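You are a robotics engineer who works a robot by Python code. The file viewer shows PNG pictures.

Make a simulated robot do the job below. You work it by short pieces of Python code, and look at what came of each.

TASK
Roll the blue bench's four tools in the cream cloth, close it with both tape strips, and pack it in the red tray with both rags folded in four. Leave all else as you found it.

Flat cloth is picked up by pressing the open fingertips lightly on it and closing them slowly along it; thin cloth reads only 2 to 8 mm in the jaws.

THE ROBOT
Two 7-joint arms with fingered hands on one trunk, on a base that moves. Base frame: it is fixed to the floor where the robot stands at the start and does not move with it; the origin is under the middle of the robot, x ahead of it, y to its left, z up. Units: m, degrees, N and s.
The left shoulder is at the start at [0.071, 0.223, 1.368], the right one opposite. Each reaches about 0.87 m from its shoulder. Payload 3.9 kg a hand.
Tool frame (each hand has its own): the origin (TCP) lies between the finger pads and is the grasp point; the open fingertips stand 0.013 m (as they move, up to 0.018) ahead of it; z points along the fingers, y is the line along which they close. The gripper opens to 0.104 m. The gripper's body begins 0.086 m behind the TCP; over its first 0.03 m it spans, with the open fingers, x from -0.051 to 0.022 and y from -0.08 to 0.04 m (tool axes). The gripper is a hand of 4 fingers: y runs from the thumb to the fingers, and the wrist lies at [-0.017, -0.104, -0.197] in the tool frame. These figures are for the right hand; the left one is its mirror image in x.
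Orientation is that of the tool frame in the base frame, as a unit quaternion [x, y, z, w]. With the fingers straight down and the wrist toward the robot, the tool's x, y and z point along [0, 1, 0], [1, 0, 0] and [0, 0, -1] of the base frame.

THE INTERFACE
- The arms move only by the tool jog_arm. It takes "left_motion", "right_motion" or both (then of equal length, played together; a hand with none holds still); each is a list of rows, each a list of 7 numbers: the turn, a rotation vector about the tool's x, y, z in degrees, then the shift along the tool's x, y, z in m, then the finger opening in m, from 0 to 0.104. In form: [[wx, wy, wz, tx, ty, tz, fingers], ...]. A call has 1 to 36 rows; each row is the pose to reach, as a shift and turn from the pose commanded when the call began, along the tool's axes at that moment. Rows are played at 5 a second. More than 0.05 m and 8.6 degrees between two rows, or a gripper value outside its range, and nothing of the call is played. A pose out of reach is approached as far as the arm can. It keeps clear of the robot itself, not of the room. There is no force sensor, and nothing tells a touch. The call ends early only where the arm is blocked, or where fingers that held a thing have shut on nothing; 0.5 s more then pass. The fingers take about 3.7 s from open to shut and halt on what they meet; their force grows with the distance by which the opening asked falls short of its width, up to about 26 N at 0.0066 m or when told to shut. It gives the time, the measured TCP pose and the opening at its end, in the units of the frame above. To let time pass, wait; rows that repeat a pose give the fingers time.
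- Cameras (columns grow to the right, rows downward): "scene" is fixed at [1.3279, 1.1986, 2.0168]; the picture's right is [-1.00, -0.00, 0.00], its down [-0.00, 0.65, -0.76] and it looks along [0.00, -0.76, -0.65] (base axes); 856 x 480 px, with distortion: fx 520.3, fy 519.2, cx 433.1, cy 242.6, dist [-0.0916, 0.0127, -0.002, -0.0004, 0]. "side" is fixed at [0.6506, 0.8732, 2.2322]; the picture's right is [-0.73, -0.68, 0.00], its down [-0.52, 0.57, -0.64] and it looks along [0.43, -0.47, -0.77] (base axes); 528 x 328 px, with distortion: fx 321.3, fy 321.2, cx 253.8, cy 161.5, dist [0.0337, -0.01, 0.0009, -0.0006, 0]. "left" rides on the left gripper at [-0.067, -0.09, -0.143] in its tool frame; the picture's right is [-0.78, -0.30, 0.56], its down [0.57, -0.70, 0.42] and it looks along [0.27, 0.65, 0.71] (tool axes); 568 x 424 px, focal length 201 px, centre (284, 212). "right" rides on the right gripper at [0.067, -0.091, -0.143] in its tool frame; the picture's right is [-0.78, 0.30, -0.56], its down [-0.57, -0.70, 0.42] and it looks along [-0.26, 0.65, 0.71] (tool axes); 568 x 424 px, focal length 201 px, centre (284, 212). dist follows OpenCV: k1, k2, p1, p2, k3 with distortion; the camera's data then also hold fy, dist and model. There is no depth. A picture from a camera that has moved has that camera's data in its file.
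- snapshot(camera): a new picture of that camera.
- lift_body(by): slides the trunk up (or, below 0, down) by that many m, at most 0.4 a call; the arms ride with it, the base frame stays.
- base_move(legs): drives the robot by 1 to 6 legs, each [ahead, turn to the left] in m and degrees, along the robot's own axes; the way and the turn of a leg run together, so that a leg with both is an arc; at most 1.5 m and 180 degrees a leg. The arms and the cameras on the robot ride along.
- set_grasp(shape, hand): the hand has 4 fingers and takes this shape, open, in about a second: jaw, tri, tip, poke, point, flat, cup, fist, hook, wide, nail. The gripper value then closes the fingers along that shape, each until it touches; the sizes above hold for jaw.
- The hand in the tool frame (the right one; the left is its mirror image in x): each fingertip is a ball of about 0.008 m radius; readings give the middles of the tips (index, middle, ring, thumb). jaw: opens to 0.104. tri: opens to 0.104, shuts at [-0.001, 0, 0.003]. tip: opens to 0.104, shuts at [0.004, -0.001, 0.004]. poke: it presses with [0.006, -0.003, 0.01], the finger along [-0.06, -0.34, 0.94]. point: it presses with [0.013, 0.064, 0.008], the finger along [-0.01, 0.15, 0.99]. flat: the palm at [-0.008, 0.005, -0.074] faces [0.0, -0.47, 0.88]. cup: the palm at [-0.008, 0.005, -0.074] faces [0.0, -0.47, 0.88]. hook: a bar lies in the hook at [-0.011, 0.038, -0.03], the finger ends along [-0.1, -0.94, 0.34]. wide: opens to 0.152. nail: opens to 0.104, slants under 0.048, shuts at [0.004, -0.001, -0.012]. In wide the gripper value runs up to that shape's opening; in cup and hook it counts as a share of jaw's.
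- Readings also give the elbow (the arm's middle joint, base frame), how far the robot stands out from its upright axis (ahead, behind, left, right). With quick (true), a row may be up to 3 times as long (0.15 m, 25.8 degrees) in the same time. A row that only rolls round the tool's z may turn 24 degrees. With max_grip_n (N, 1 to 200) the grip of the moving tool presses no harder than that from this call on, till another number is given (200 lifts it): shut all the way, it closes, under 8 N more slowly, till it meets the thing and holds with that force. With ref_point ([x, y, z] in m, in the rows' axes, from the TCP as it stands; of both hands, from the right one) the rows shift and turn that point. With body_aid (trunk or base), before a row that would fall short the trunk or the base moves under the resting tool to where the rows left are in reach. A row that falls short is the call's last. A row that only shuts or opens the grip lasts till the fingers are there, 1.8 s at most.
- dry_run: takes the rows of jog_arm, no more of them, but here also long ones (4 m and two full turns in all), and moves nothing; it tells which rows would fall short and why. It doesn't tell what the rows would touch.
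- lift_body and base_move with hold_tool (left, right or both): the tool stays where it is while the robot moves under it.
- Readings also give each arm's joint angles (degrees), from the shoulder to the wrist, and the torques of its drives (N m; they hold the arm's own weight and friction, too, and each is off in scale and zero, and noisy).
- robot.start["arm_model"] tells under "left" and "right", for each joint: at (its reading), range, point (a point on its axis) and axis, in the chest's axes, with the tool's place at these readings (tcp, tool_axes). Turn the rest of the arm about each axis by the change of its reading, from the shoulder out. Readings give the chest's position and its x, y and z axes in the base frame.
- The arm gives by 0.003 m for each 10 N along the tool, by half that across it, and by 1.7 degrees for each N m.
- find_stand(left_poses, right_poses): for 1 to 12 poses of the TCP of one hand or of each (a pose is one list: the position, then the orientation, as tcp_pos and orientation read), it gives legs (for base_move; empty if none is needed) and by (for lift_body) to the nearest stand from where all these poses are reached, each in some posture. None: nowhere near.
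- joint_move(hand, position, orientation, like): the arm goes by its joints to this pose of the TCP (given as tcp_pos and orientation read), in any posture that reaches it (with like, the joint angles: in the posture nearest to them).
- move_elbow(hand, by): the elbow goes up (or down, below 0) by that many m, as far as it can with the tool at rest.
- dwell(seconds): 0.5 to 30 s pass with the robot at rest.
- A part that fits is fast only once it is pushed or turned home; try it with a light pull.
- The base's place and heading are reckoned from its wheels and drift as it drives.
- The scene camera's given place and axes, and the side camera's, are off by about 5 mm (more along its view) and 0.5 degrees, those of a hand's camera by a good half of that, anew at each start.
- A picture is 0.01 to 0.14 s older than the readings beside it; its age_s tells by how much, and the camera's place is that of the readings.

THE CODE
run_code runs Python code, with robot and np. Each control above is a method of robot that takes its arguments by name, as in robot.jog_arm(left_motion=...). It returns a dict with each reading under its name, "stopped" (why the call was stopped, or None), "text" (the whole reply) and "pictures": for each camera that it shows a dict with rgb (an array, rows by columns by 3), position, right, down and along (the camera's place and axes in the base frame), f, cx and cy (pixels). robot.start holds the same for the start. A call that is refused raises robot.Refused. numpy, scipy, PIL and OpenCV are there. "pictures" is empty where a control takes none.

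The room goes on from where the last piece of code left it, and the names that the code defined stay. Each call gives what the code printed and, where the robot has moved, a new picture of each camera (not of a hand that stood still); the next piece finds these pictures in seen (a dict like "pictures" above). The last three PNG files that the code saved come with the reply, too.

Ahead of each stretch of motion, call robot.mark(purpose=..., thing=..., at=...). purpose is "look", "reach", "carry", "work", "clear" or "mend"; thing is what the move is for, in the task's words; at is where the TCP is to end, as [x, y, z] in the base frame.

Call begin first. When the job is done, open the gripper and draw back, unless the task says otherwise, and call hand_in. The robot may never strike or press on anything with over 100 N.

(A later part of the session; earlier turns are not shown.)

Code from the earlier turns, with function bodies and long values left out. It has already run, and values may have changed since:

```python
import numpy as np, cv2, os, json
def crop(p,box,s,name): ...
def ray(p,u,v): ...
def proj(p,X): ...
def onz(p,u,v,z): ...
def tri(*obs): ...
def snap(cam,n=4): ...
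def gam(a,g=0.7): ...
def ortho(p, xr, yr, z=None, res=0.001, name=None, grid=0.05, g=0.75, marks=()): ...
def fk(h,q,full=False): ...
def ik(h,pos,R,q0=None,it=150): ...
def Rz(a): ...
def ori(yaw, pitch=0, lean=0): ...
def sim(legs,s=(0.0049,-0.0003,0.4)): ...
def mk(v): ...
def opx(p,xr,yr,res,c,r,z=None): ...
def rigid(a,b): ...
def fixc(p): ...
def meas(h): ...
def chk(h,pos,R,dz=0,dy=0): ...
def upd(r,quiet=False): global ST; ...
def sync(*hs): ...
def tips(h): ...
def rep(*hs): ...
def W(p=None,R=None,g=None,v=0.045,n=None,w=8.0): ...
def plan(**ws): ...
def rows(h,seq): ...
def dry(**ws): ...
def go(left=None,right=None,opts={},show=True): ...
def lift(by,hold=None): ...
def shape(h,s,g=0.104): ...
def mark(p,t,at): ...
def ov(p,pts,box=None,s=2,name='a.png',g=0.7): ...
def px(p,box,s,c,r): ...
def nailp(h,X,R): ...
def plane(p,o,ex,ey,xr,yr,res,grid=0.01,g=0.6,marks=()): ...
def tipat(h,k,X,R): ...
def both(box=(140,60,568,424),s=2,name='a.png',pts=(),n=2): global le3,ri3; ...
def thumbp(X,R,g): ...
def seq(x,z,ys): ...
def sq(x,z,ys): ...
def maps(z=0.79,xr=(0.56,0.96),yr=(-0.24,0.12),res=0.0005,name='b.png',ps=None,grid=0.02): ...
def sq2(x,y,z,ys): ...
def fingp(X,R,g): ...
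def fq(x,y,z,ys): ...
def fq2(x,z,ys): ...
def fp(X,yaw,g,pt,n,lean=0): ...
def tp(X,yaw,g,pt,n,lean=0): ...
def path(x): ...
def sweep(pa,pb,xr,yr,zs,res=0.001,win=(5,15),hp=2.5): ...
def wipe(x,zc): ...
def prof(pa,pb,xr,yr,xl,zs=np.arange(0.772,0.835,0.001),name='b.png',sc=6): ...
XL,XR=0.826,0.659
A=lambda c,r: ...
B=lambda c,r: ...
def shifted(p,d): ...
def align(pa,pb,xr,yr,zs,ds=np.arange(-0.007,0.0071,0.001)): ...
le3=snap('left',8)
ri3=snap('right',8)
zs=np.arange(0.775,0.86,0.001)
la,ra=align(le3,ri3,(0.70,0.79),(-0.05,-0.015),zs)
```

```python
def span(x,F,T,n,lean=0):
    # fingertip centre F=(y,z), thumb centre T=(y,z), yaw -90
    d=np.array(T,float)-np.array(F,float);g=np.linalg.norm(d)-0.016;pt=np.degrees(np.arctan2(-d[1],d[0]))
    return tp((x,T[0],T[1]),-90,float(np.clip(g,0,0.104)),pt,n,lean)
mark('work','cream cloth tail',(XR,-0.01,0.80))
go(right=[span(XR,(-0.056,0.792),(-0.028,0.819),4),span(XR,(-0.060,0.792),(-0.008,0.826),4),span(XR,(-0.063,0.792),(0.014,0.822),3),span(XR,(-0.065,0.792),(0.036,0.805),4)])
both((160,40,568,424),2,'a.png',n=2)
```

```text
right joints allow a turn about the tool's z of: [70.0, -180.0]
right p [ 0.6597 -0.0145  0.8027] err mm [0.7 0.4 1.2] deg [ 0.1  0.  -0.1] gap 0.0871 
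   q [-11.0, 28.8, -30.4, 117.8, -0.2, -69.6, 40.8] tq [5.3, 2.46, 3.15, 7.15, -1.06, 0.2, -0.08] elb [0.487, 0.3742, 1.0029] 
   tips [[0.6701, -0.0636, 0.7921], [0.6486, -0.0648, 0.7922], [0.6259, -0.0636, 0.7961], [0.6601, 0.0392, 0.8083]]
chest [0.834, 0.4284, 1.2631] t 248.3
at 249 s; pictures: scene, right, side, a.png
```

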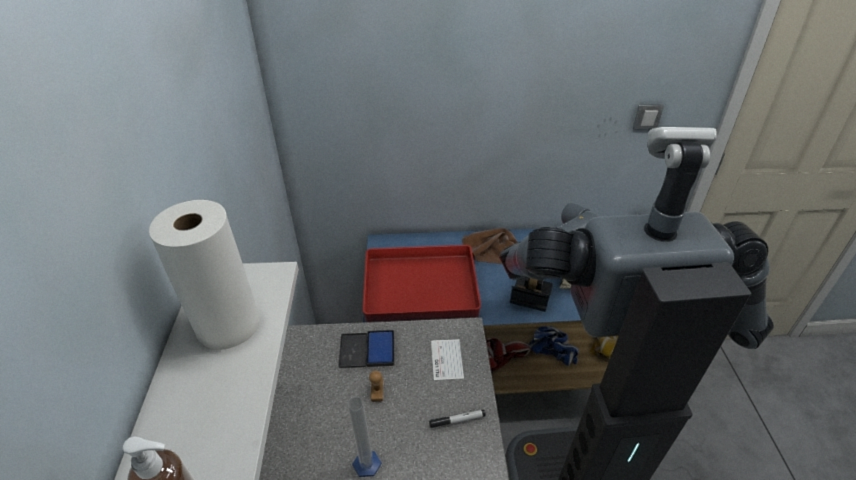

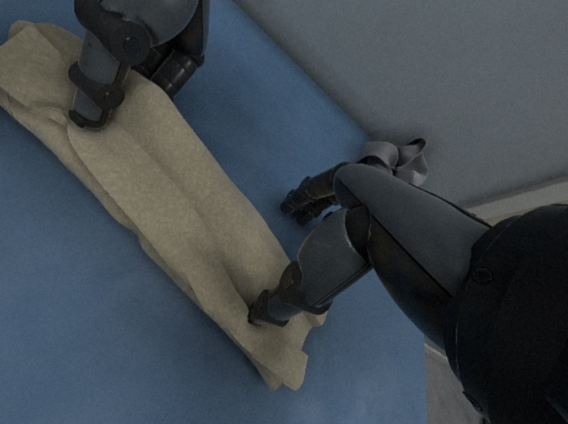

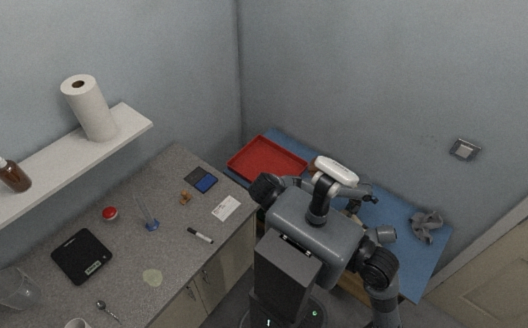

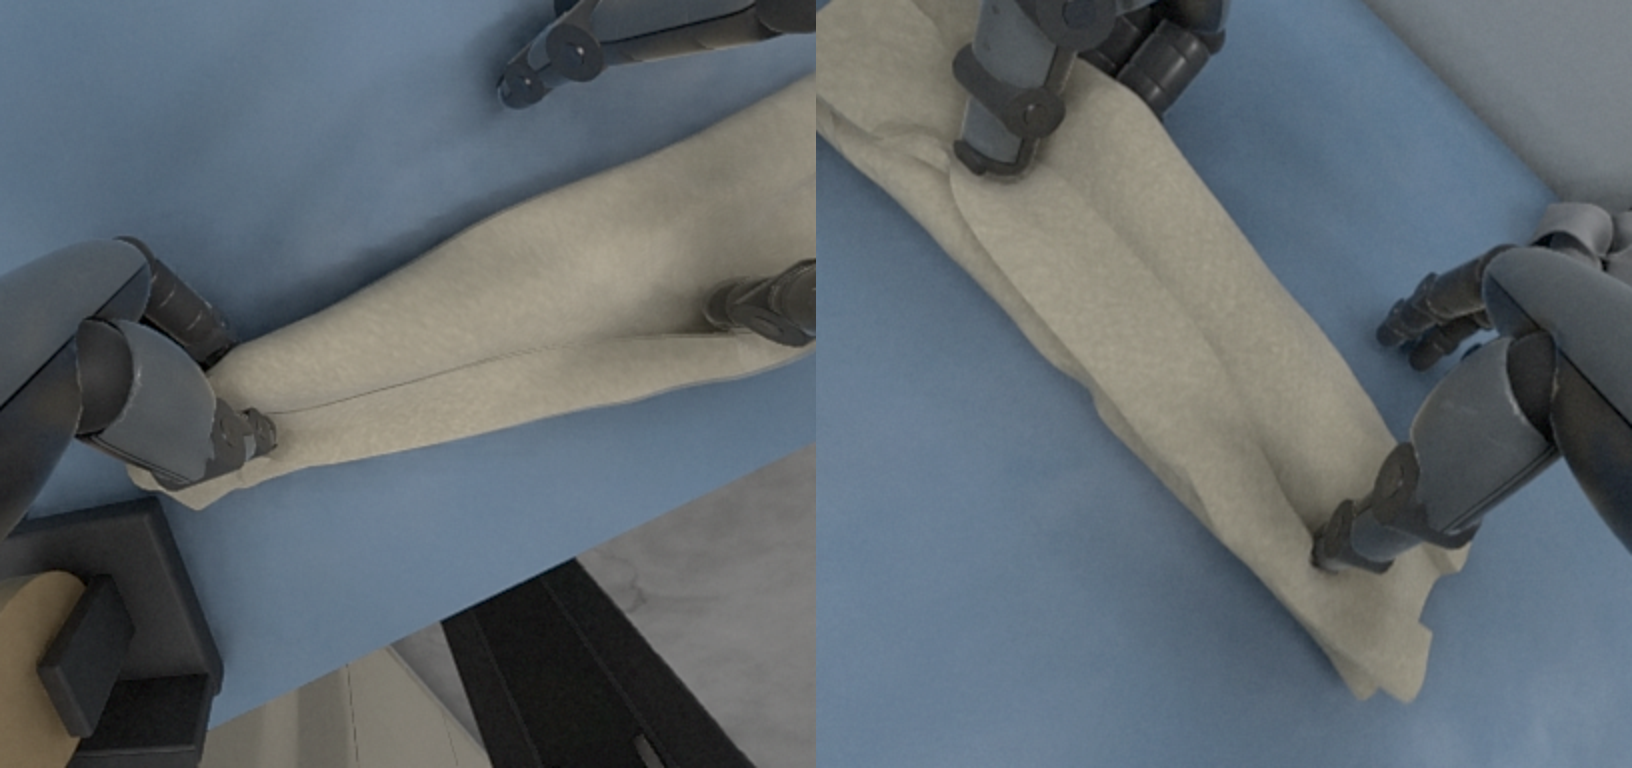

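```python
le3=snap('left',3);ri3=snap('right',3)
maps(0.805,(0.54,0.92),(-0.09,0.11),res=0.0005,name='b.png')
ov(ri3,[],(0,20,350,400),3,'a.png',g=0.9);ov(le3,[],(215,60,568,310),4,'c.png',g=0.9)
```

```text
at 249 s; pictures: b.png, a.png, c.png
```

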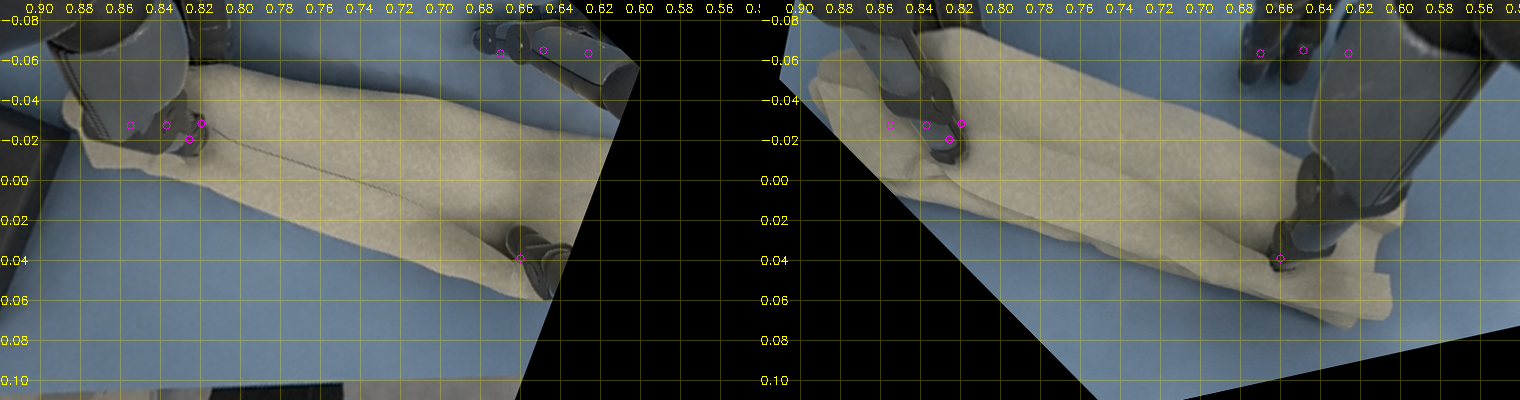

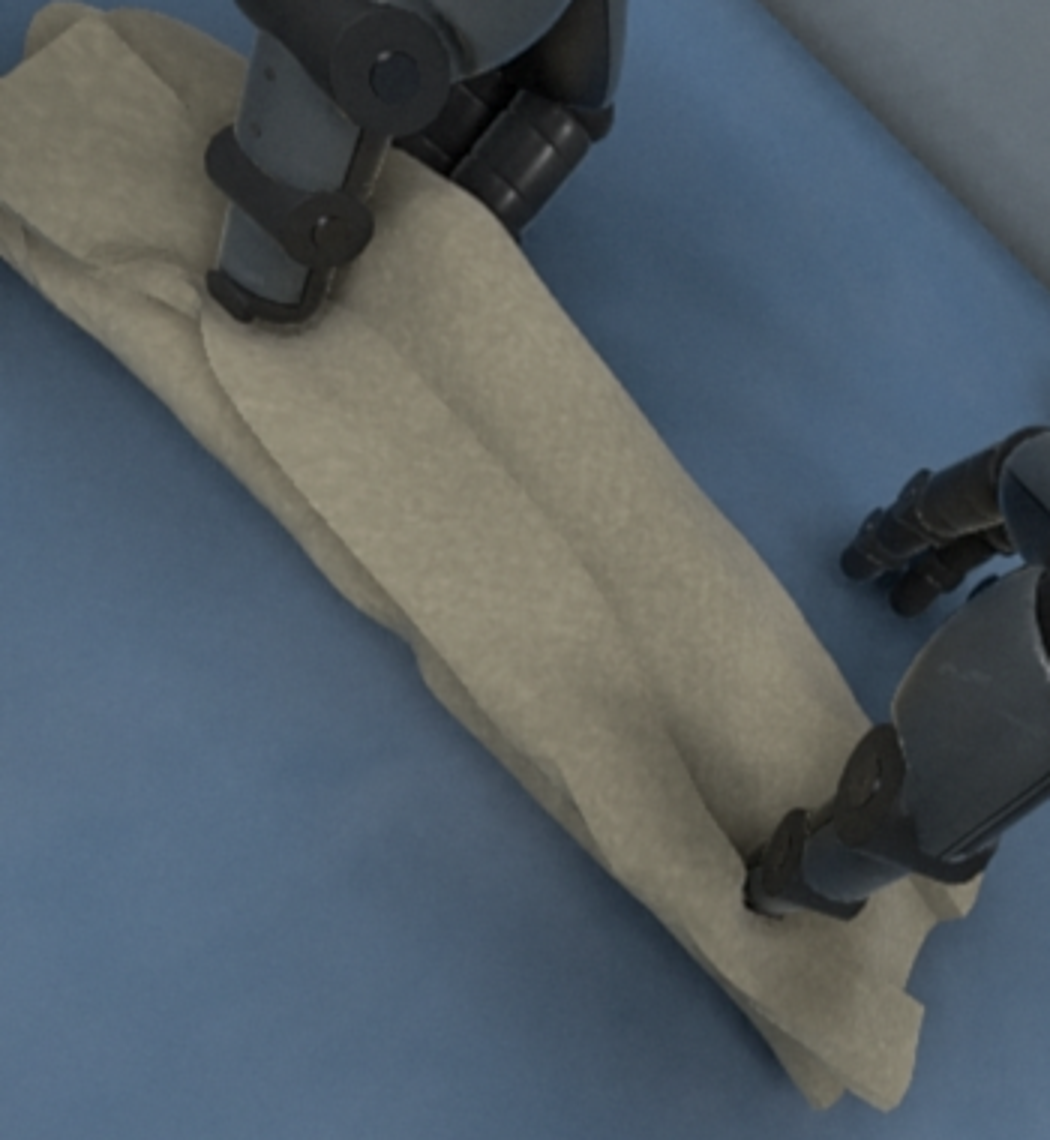

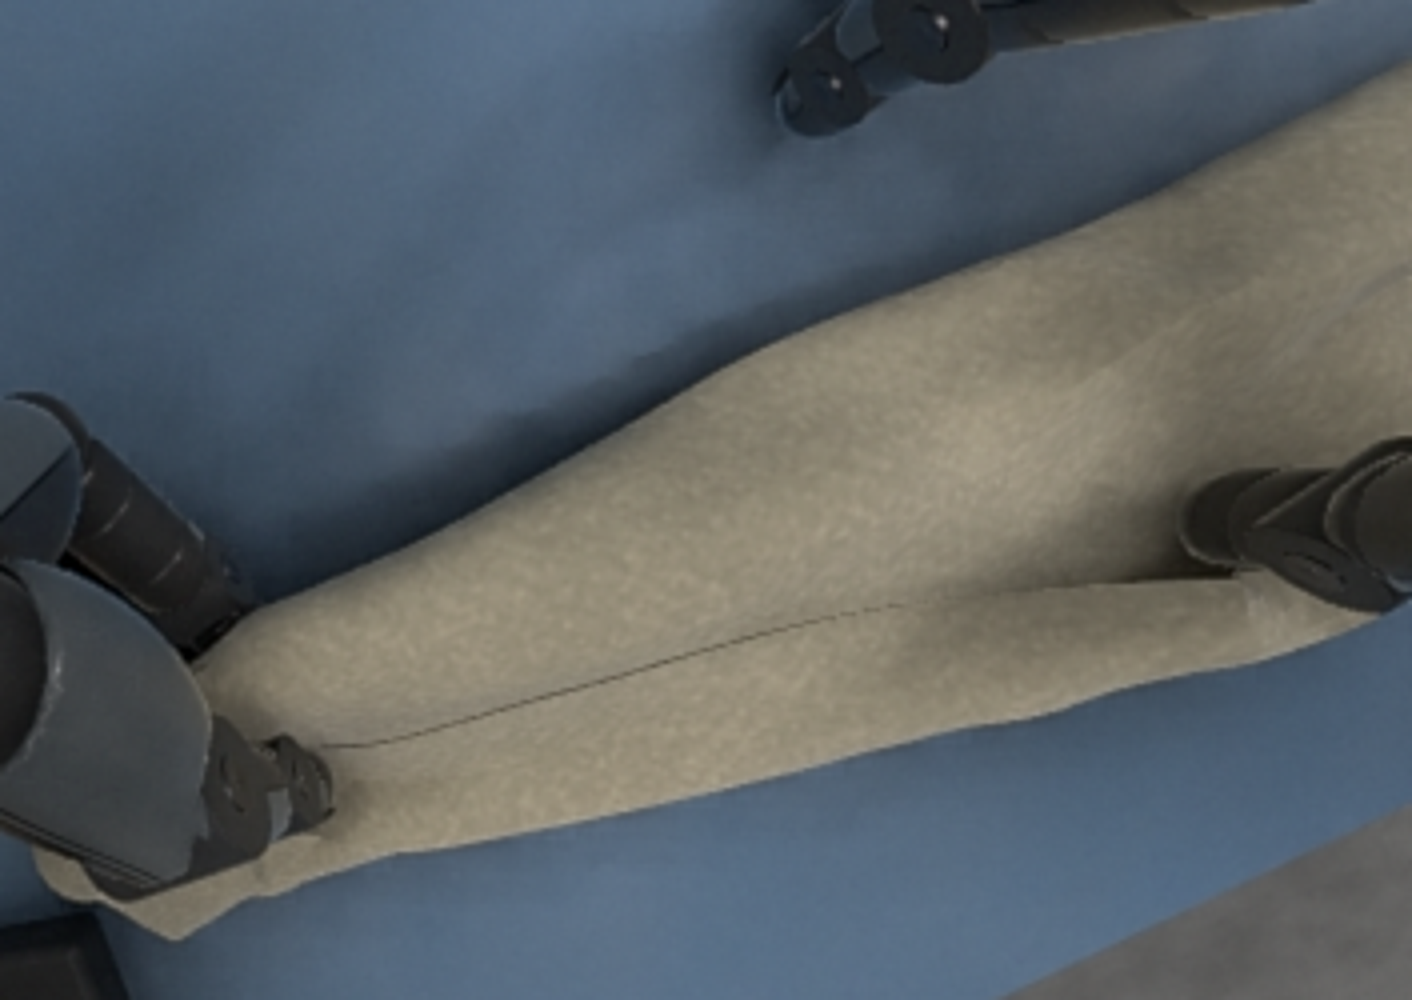

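```python
T=(0.038,0.8065)
go(right=[span(XR,(-0.05,0.812),T,4),span(XR,(-0.014,0.818),T,6),span(XR,(-0.009,0.797),T,4),span(XR,(-0.009,0.790),T,2)])
both((160,40,568,424),2,'a.png',n=2)
```

```text
right joints allow a turn about the tool's z of: [70.0, -180.0]
right p [0.6592 0.0137 0.8012] err mm [0.2 0.2 0.1] deg [ 0.1 -0.1  0.1] gap 0.0338 
   q [-8.2, 28.8, -29.4, 118.6, 9.9, -82.0, 38.3] tq [6.82, 1.92, 3.39, 7.15, -0.9, 0.33, -0.03] elb [0.4869, 0.3589, 1.002] 
   tips [[0.6682, -0.0099, 0.7888], [0.6477, -0.0077, 0.7886], [0.6266, -0.0098, 0.7935], [0.6591, 0.0393, 0.8076]]
chest [0.8341, 0.4279, 1.2632] t 252.4
at 252 s; pictures: scene, right, side, a.png
```

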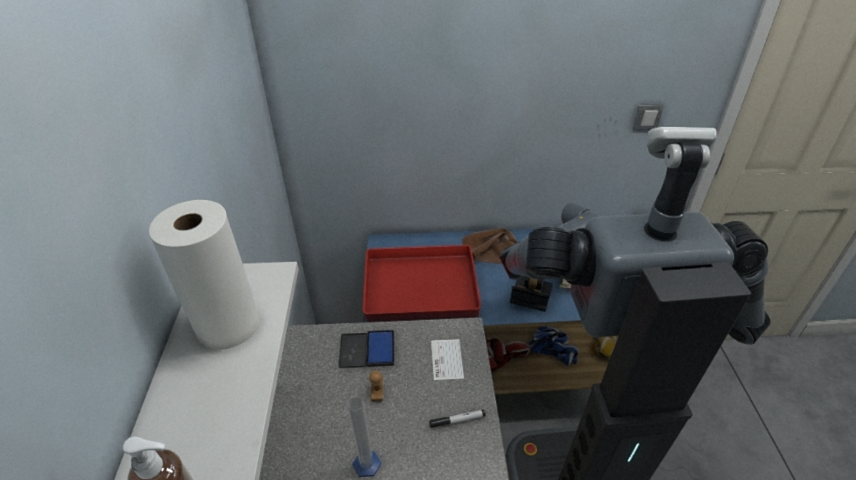

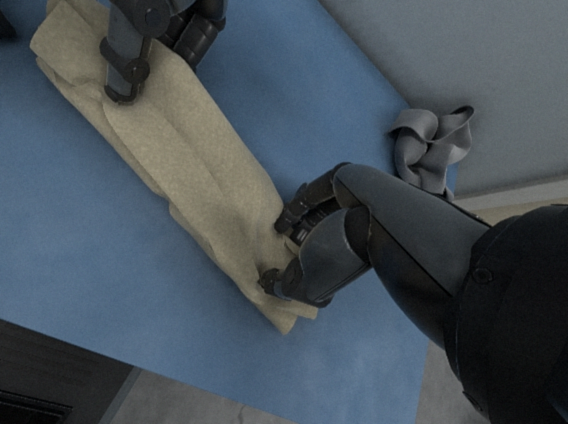

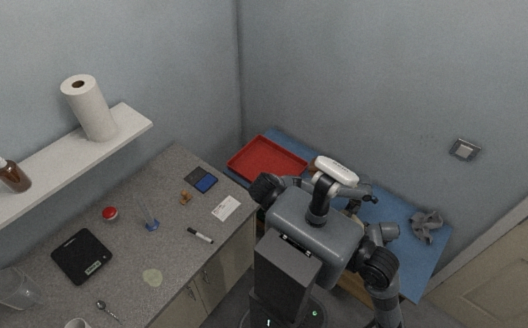

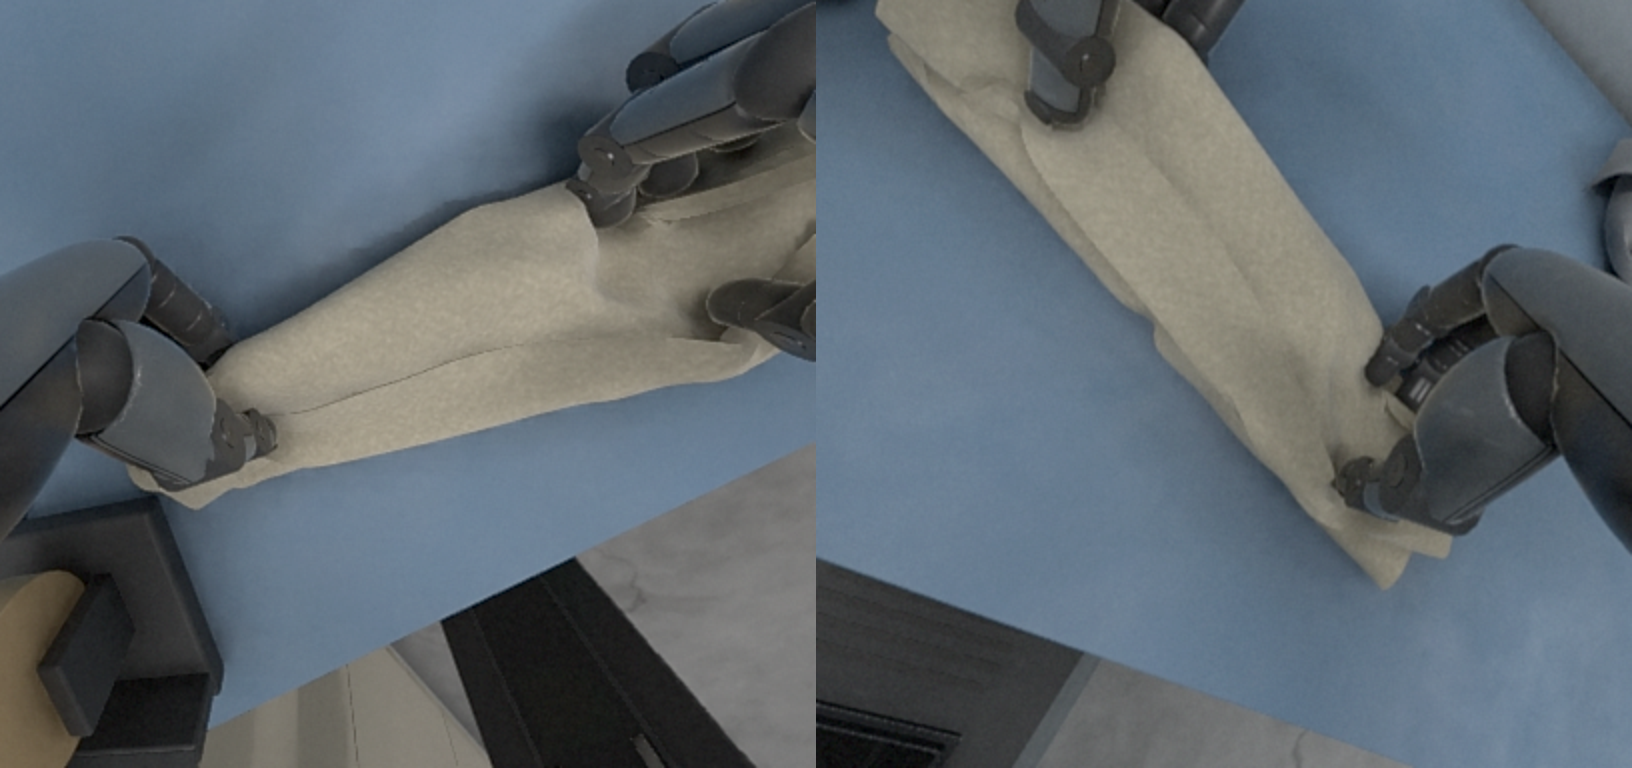

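```python
F=(-0.009,0.7878)
go(right=[span(XR,F,(0.041,0.8045),2),span(XR,F,(0.053,0.8035),4),span(XR,F,(0.067,0.797),4),span(XR,F,(0.084,0.791),4)])
both((160,40,568,424),2,'a.png',n=2)
```

```text
right joints allow a turn about the tool's z of: [70.0, -190.0]
right p [0.6593 0.0375 0.7931] err mm [0.3 0.1 0.7] deg [-0.   0.1  0. ] gap 0.0792 
   q [-23.8, 30.1, -32.9, 122.8, -12.9, -59.5, 45.2] tq [2.78, 1.71, 2.31, 6.98, -0.85, 0.44, -0.05] elb [0.4831, 0.4418, 1.02] 
   tips [[0.6702, -0.0117, 0.7876], [0.6484, -0.0106, 0.7872], [0.6256, -0.0078, 0.7908], [0.6596, 0.0856, 0.7917]]
chest [0.834, 0.4283, 1.2632] t 255.7
at 256 s; pictures: scene, right, side, a.png
```

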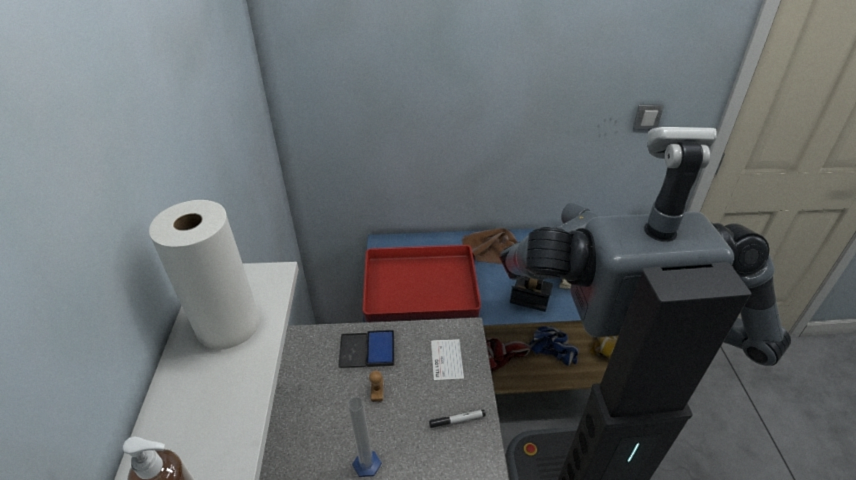

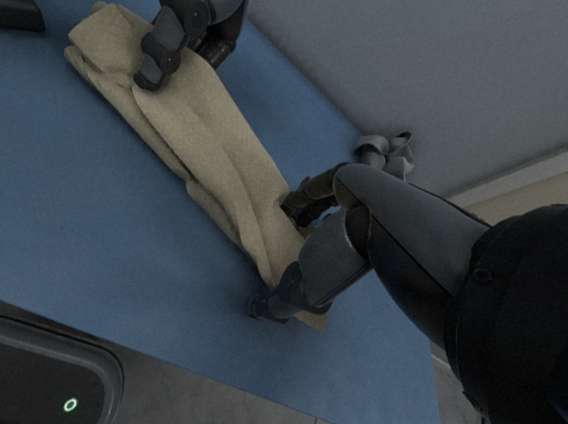

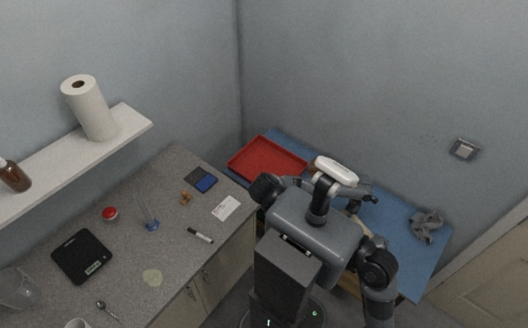

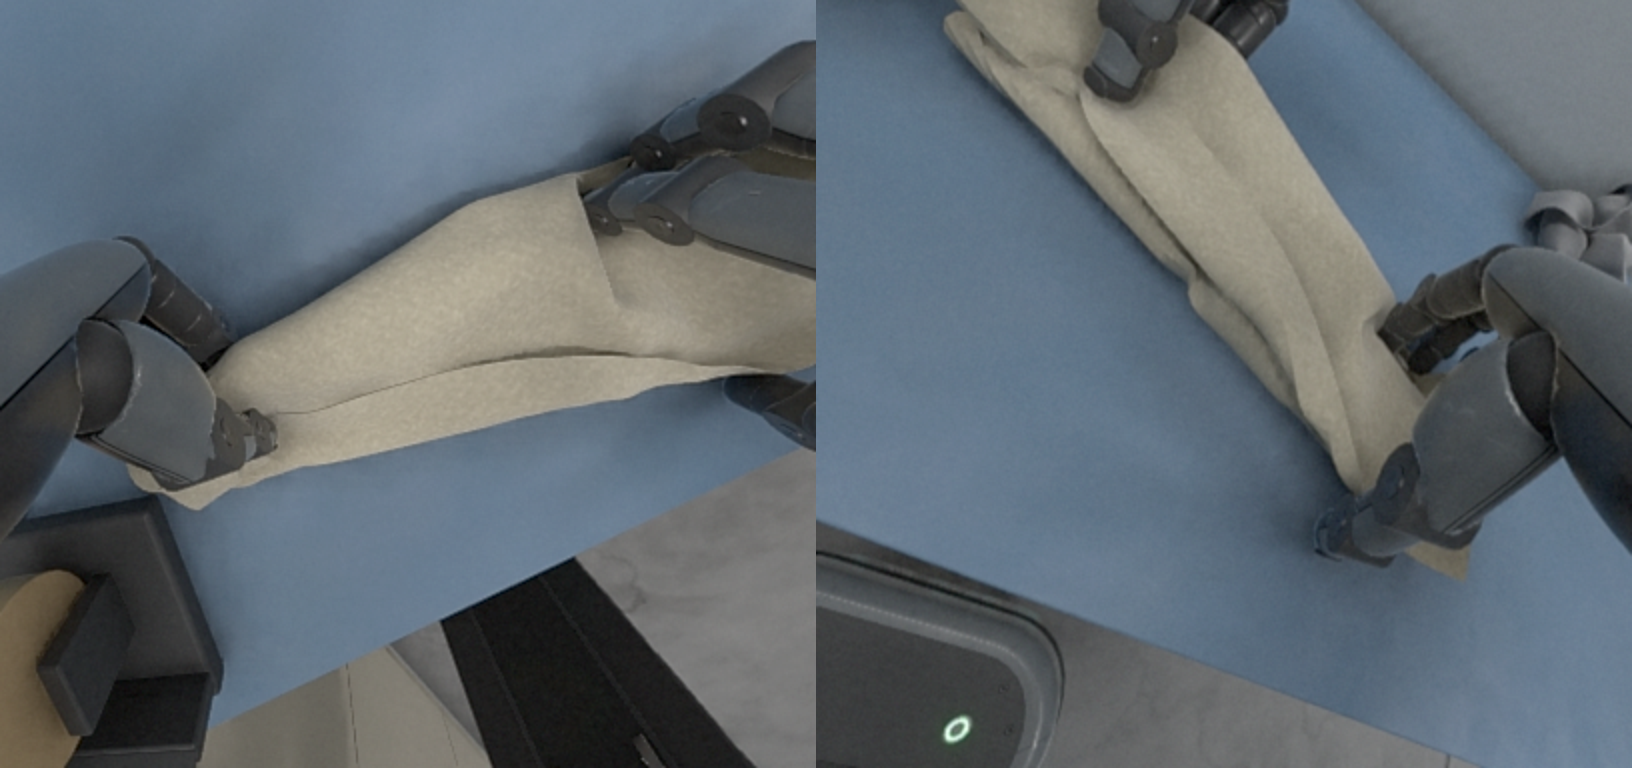

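```python
mark('clear','cream cloth roll',(XL,-0.05,0.85))
go(left=[span(XL,(-0.031,0.7915),(-0.010,0.822),5),span(XL,(-0.055,0.793),(-0.028,0.835),3),span(XL,(-0.075,0.808),(-0.04,0.848),3),span(XL,(-0.078,0.835),(-0.036,0.858),3)])
both((160,40,568,424),2,'a.png',n=2)
maps(0.805,(0.54,0.92),(-0.10,0.10),res=0.0005,name='b.png')
```

```text
left joints allow a turn about the tool's z of: [110.0, -90.0]
left p [ 0.8258 -0.0576  0.85  ] err mm [-0.2  0.8  0.9] deg [-0.1 -0.1 -0.3] gap 0.0317 
   q [43.0, 21.0, -62.2, 92.8, 39.7, -88.7, 66.5] tq [13.17, -0.83, 7.25, 4.72, -0.88, 0.23, -0.02] elb [1.123, 0.1501, 1.072] 
   tips [[0.8169, -0.0764, 0.8349], [0.8366, -0.0753, 0.8358], [0.8576, -0.0784, 0.8388], [0.8257, -0.0349, 0.8598]]
chest [0.8342, 0.4288, 1.2629] t 259.9
at 260 s; pictures: scene, left, side, a.png, b.png
```

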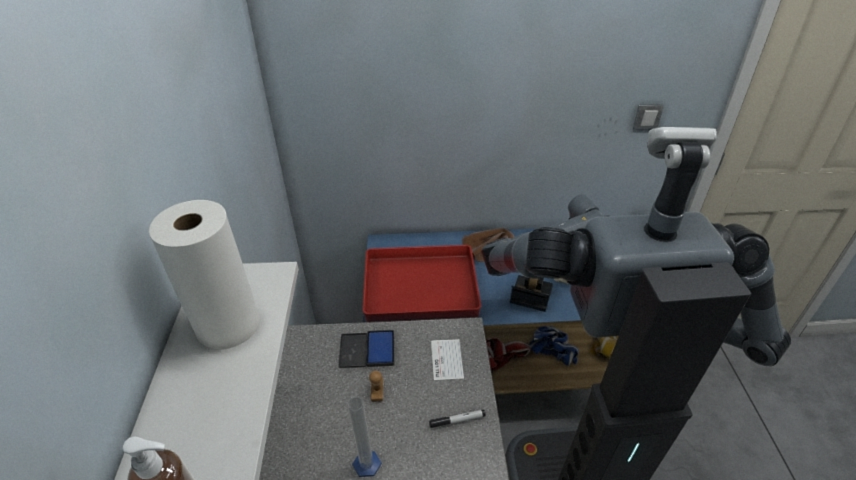

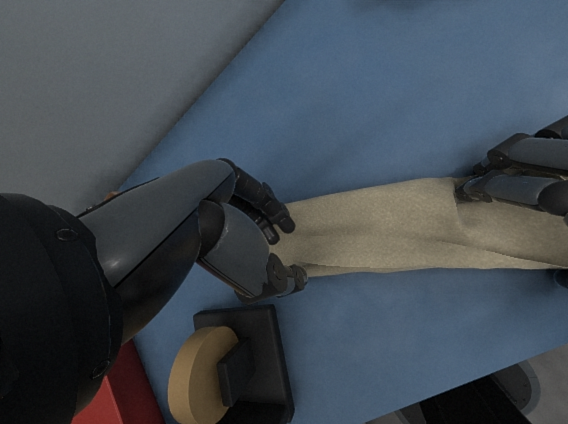

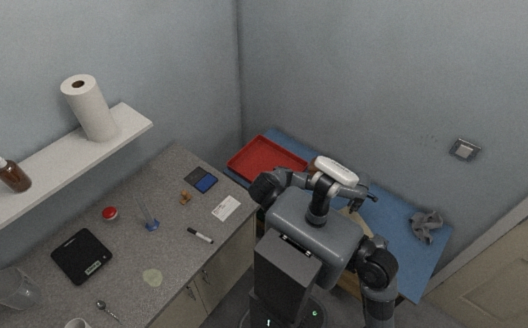

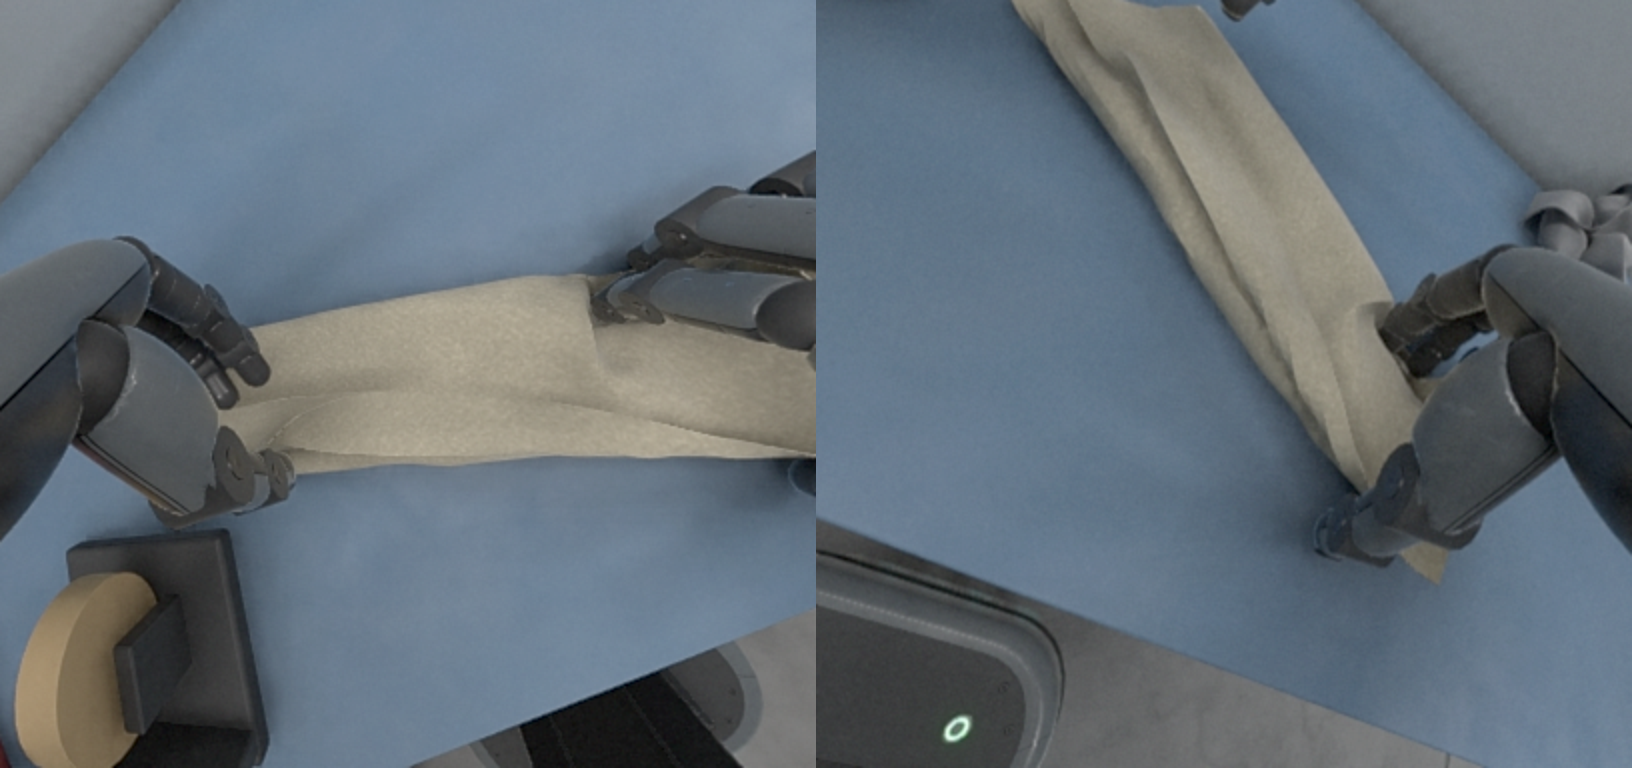

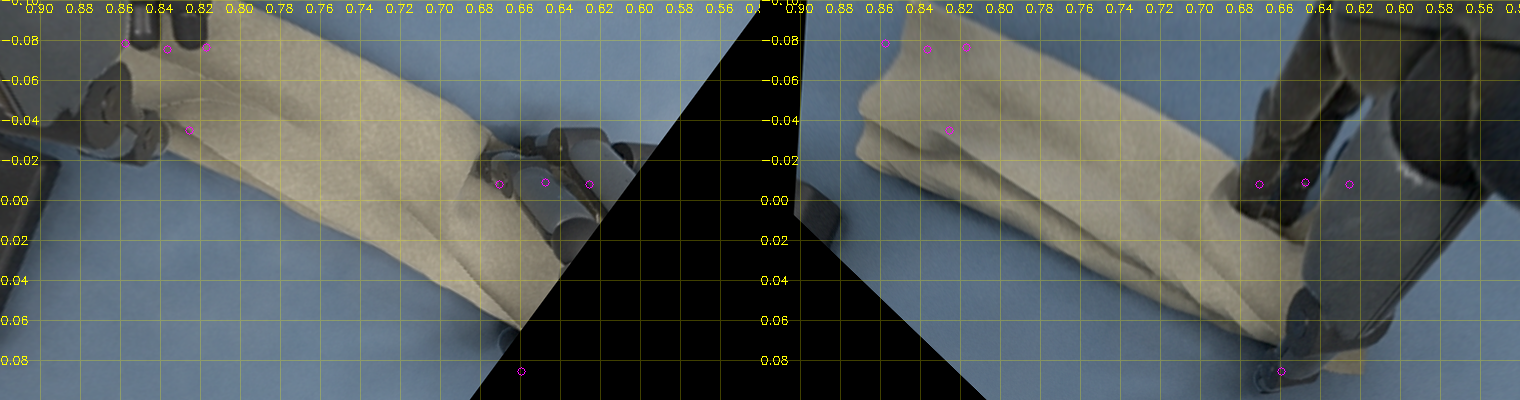

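```python
le3=snap('left',8);ri3=snap('right',8)
ov(ri3,[],(70,0,350,340),3.5,'a.png',g=1.0);ov(le3,[],(230,150,568,310),4.5,'c.png',g=1.1)
zs=np.arange(0.775,0.85,0.001)
la,ra=align(le3,ri3,(0.72,0.79),(-0.04,-0.01),zs)
prof(la,ra,(0.67,0.84),(-0.10,0.07),(0.81,0.78,0.75,0.72,0.69),zs=zs,name='b.png')
```

```text
dy 0.007 [0.23 0.24 0.24 0.24 0.25 0.24 0.25 0.25 0.24 0.24 0.23 0.23 0.25 0.26 0.31]
at 260 s; pictures: a.png, c.png, b.png
```

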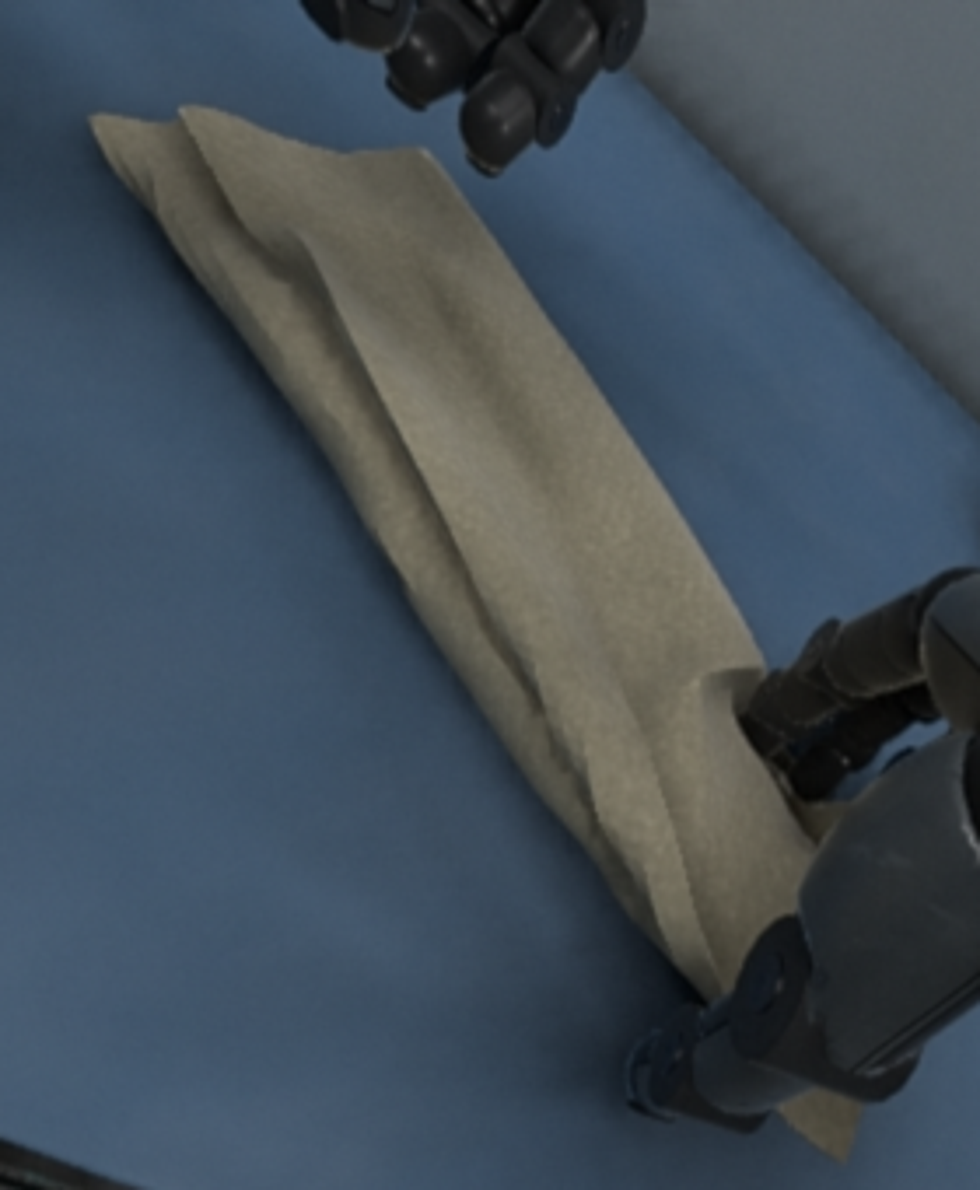

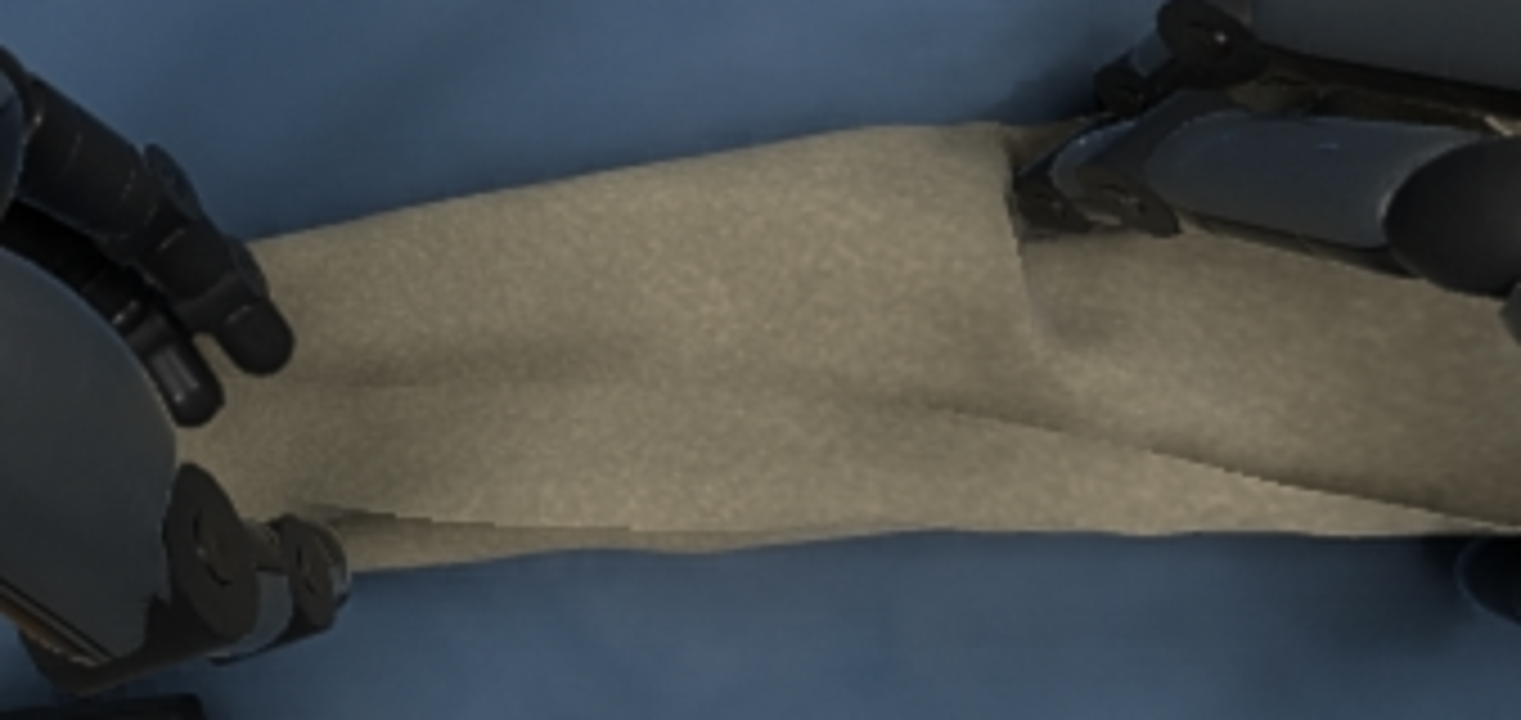

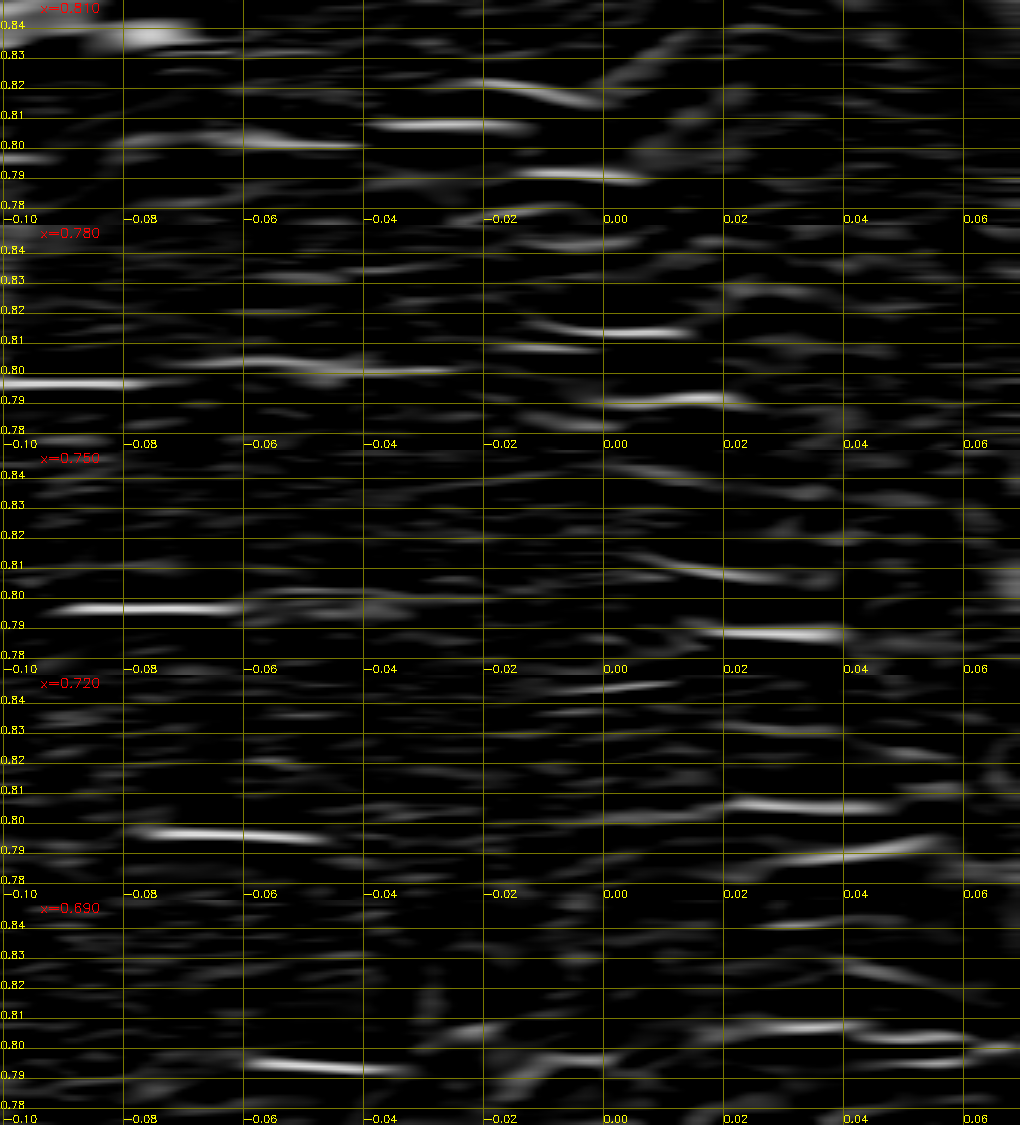

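```python
YW=-114
uu=np.array([np.cos(np.radians(YW+90)),np.sin(np.radians(YW+90)),0]);ff=np.array([np.cos(np.radians(YW)),np.sin(np.radians(YW)),0])
mark('reach','cream cloth tail',(0.762,-0.003,0.83))
go(left=[W((0.815,-0.05,0.852),ori(-98,-15),0.03),W((0.785,-0.02,0.848),ori(-108,0),0.028),W((0.762,-0.003,0.838),ori(YW,8),0.026)],
   right=[W((0.657,0.038,0.83),ori(-90,0),0.075),W((0.61,0.05,0.855),ori(-75,5),0.06),W((0.575,0.06,0.86),ori(-60,10),0.05)])
le3=snap('left',4);ri3=snap('right',4)
ov(le3,[],(150,100,480,400),3.5,'a.png',g=0.85);ov(ri3,list(tips('left')),(60,20,340,330),3.5,'b.png',g=0.85)
maps(0.805,(0.56,0.92),(-0.12,0.12),res=0.0005,name='c.png')
```

```text
left joints allow a turn about the tool's z of: [160.0, -70.0]|right joints allow a turn about the tool's z of: [80.0, -30.0]
left p [ 0.762  -0.0025  0.8385] err mm [0.  0.5 0.5] deg [-0.  -0.3  0.1] gap 0.0266 
   q [33.4, 28.2, -82.6, 108.0, -7.6, -64.9, 74.0] tq [8.79, -1.66, 6.13, 6.33, -1.27, 0.31, 0.06] elb [1.1633, 0.2011, 1.0449] 
   tips [[0.745, -0.0188, 0.8372], [0.7632, -0.0271, 0.8374], [0.7822, -0.0344, 0.8413], [0.7712, 0.0164, 0.8328]]
right p [0.5747 0.0604 0.86  ] err mm [-0.3  0.4  0. ] deg [-0.2 -0.1  0.1] gap 0.0475 
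   q [-43.1, 67.0, -12.9, 134.1, 18.2, -19.5, 24.8] tq [1.75, 5.78, 5.17, 5.53, -0.81, 0.8, 0.07] elb [0.356, 0.4591, 1.18] 
   tips [[0.6004, 0.0375, 0.8623], [0.5809, 0.0281, 0.8614], [0.564, 0.0165, 0.8655], [0.5594, 0.0858, 0.8516]]
chest [0.834, 0.4283, 1.263] t 262.4
at 262 s; pictures: scene, right, left, side, a.png, b.png, c.png
```

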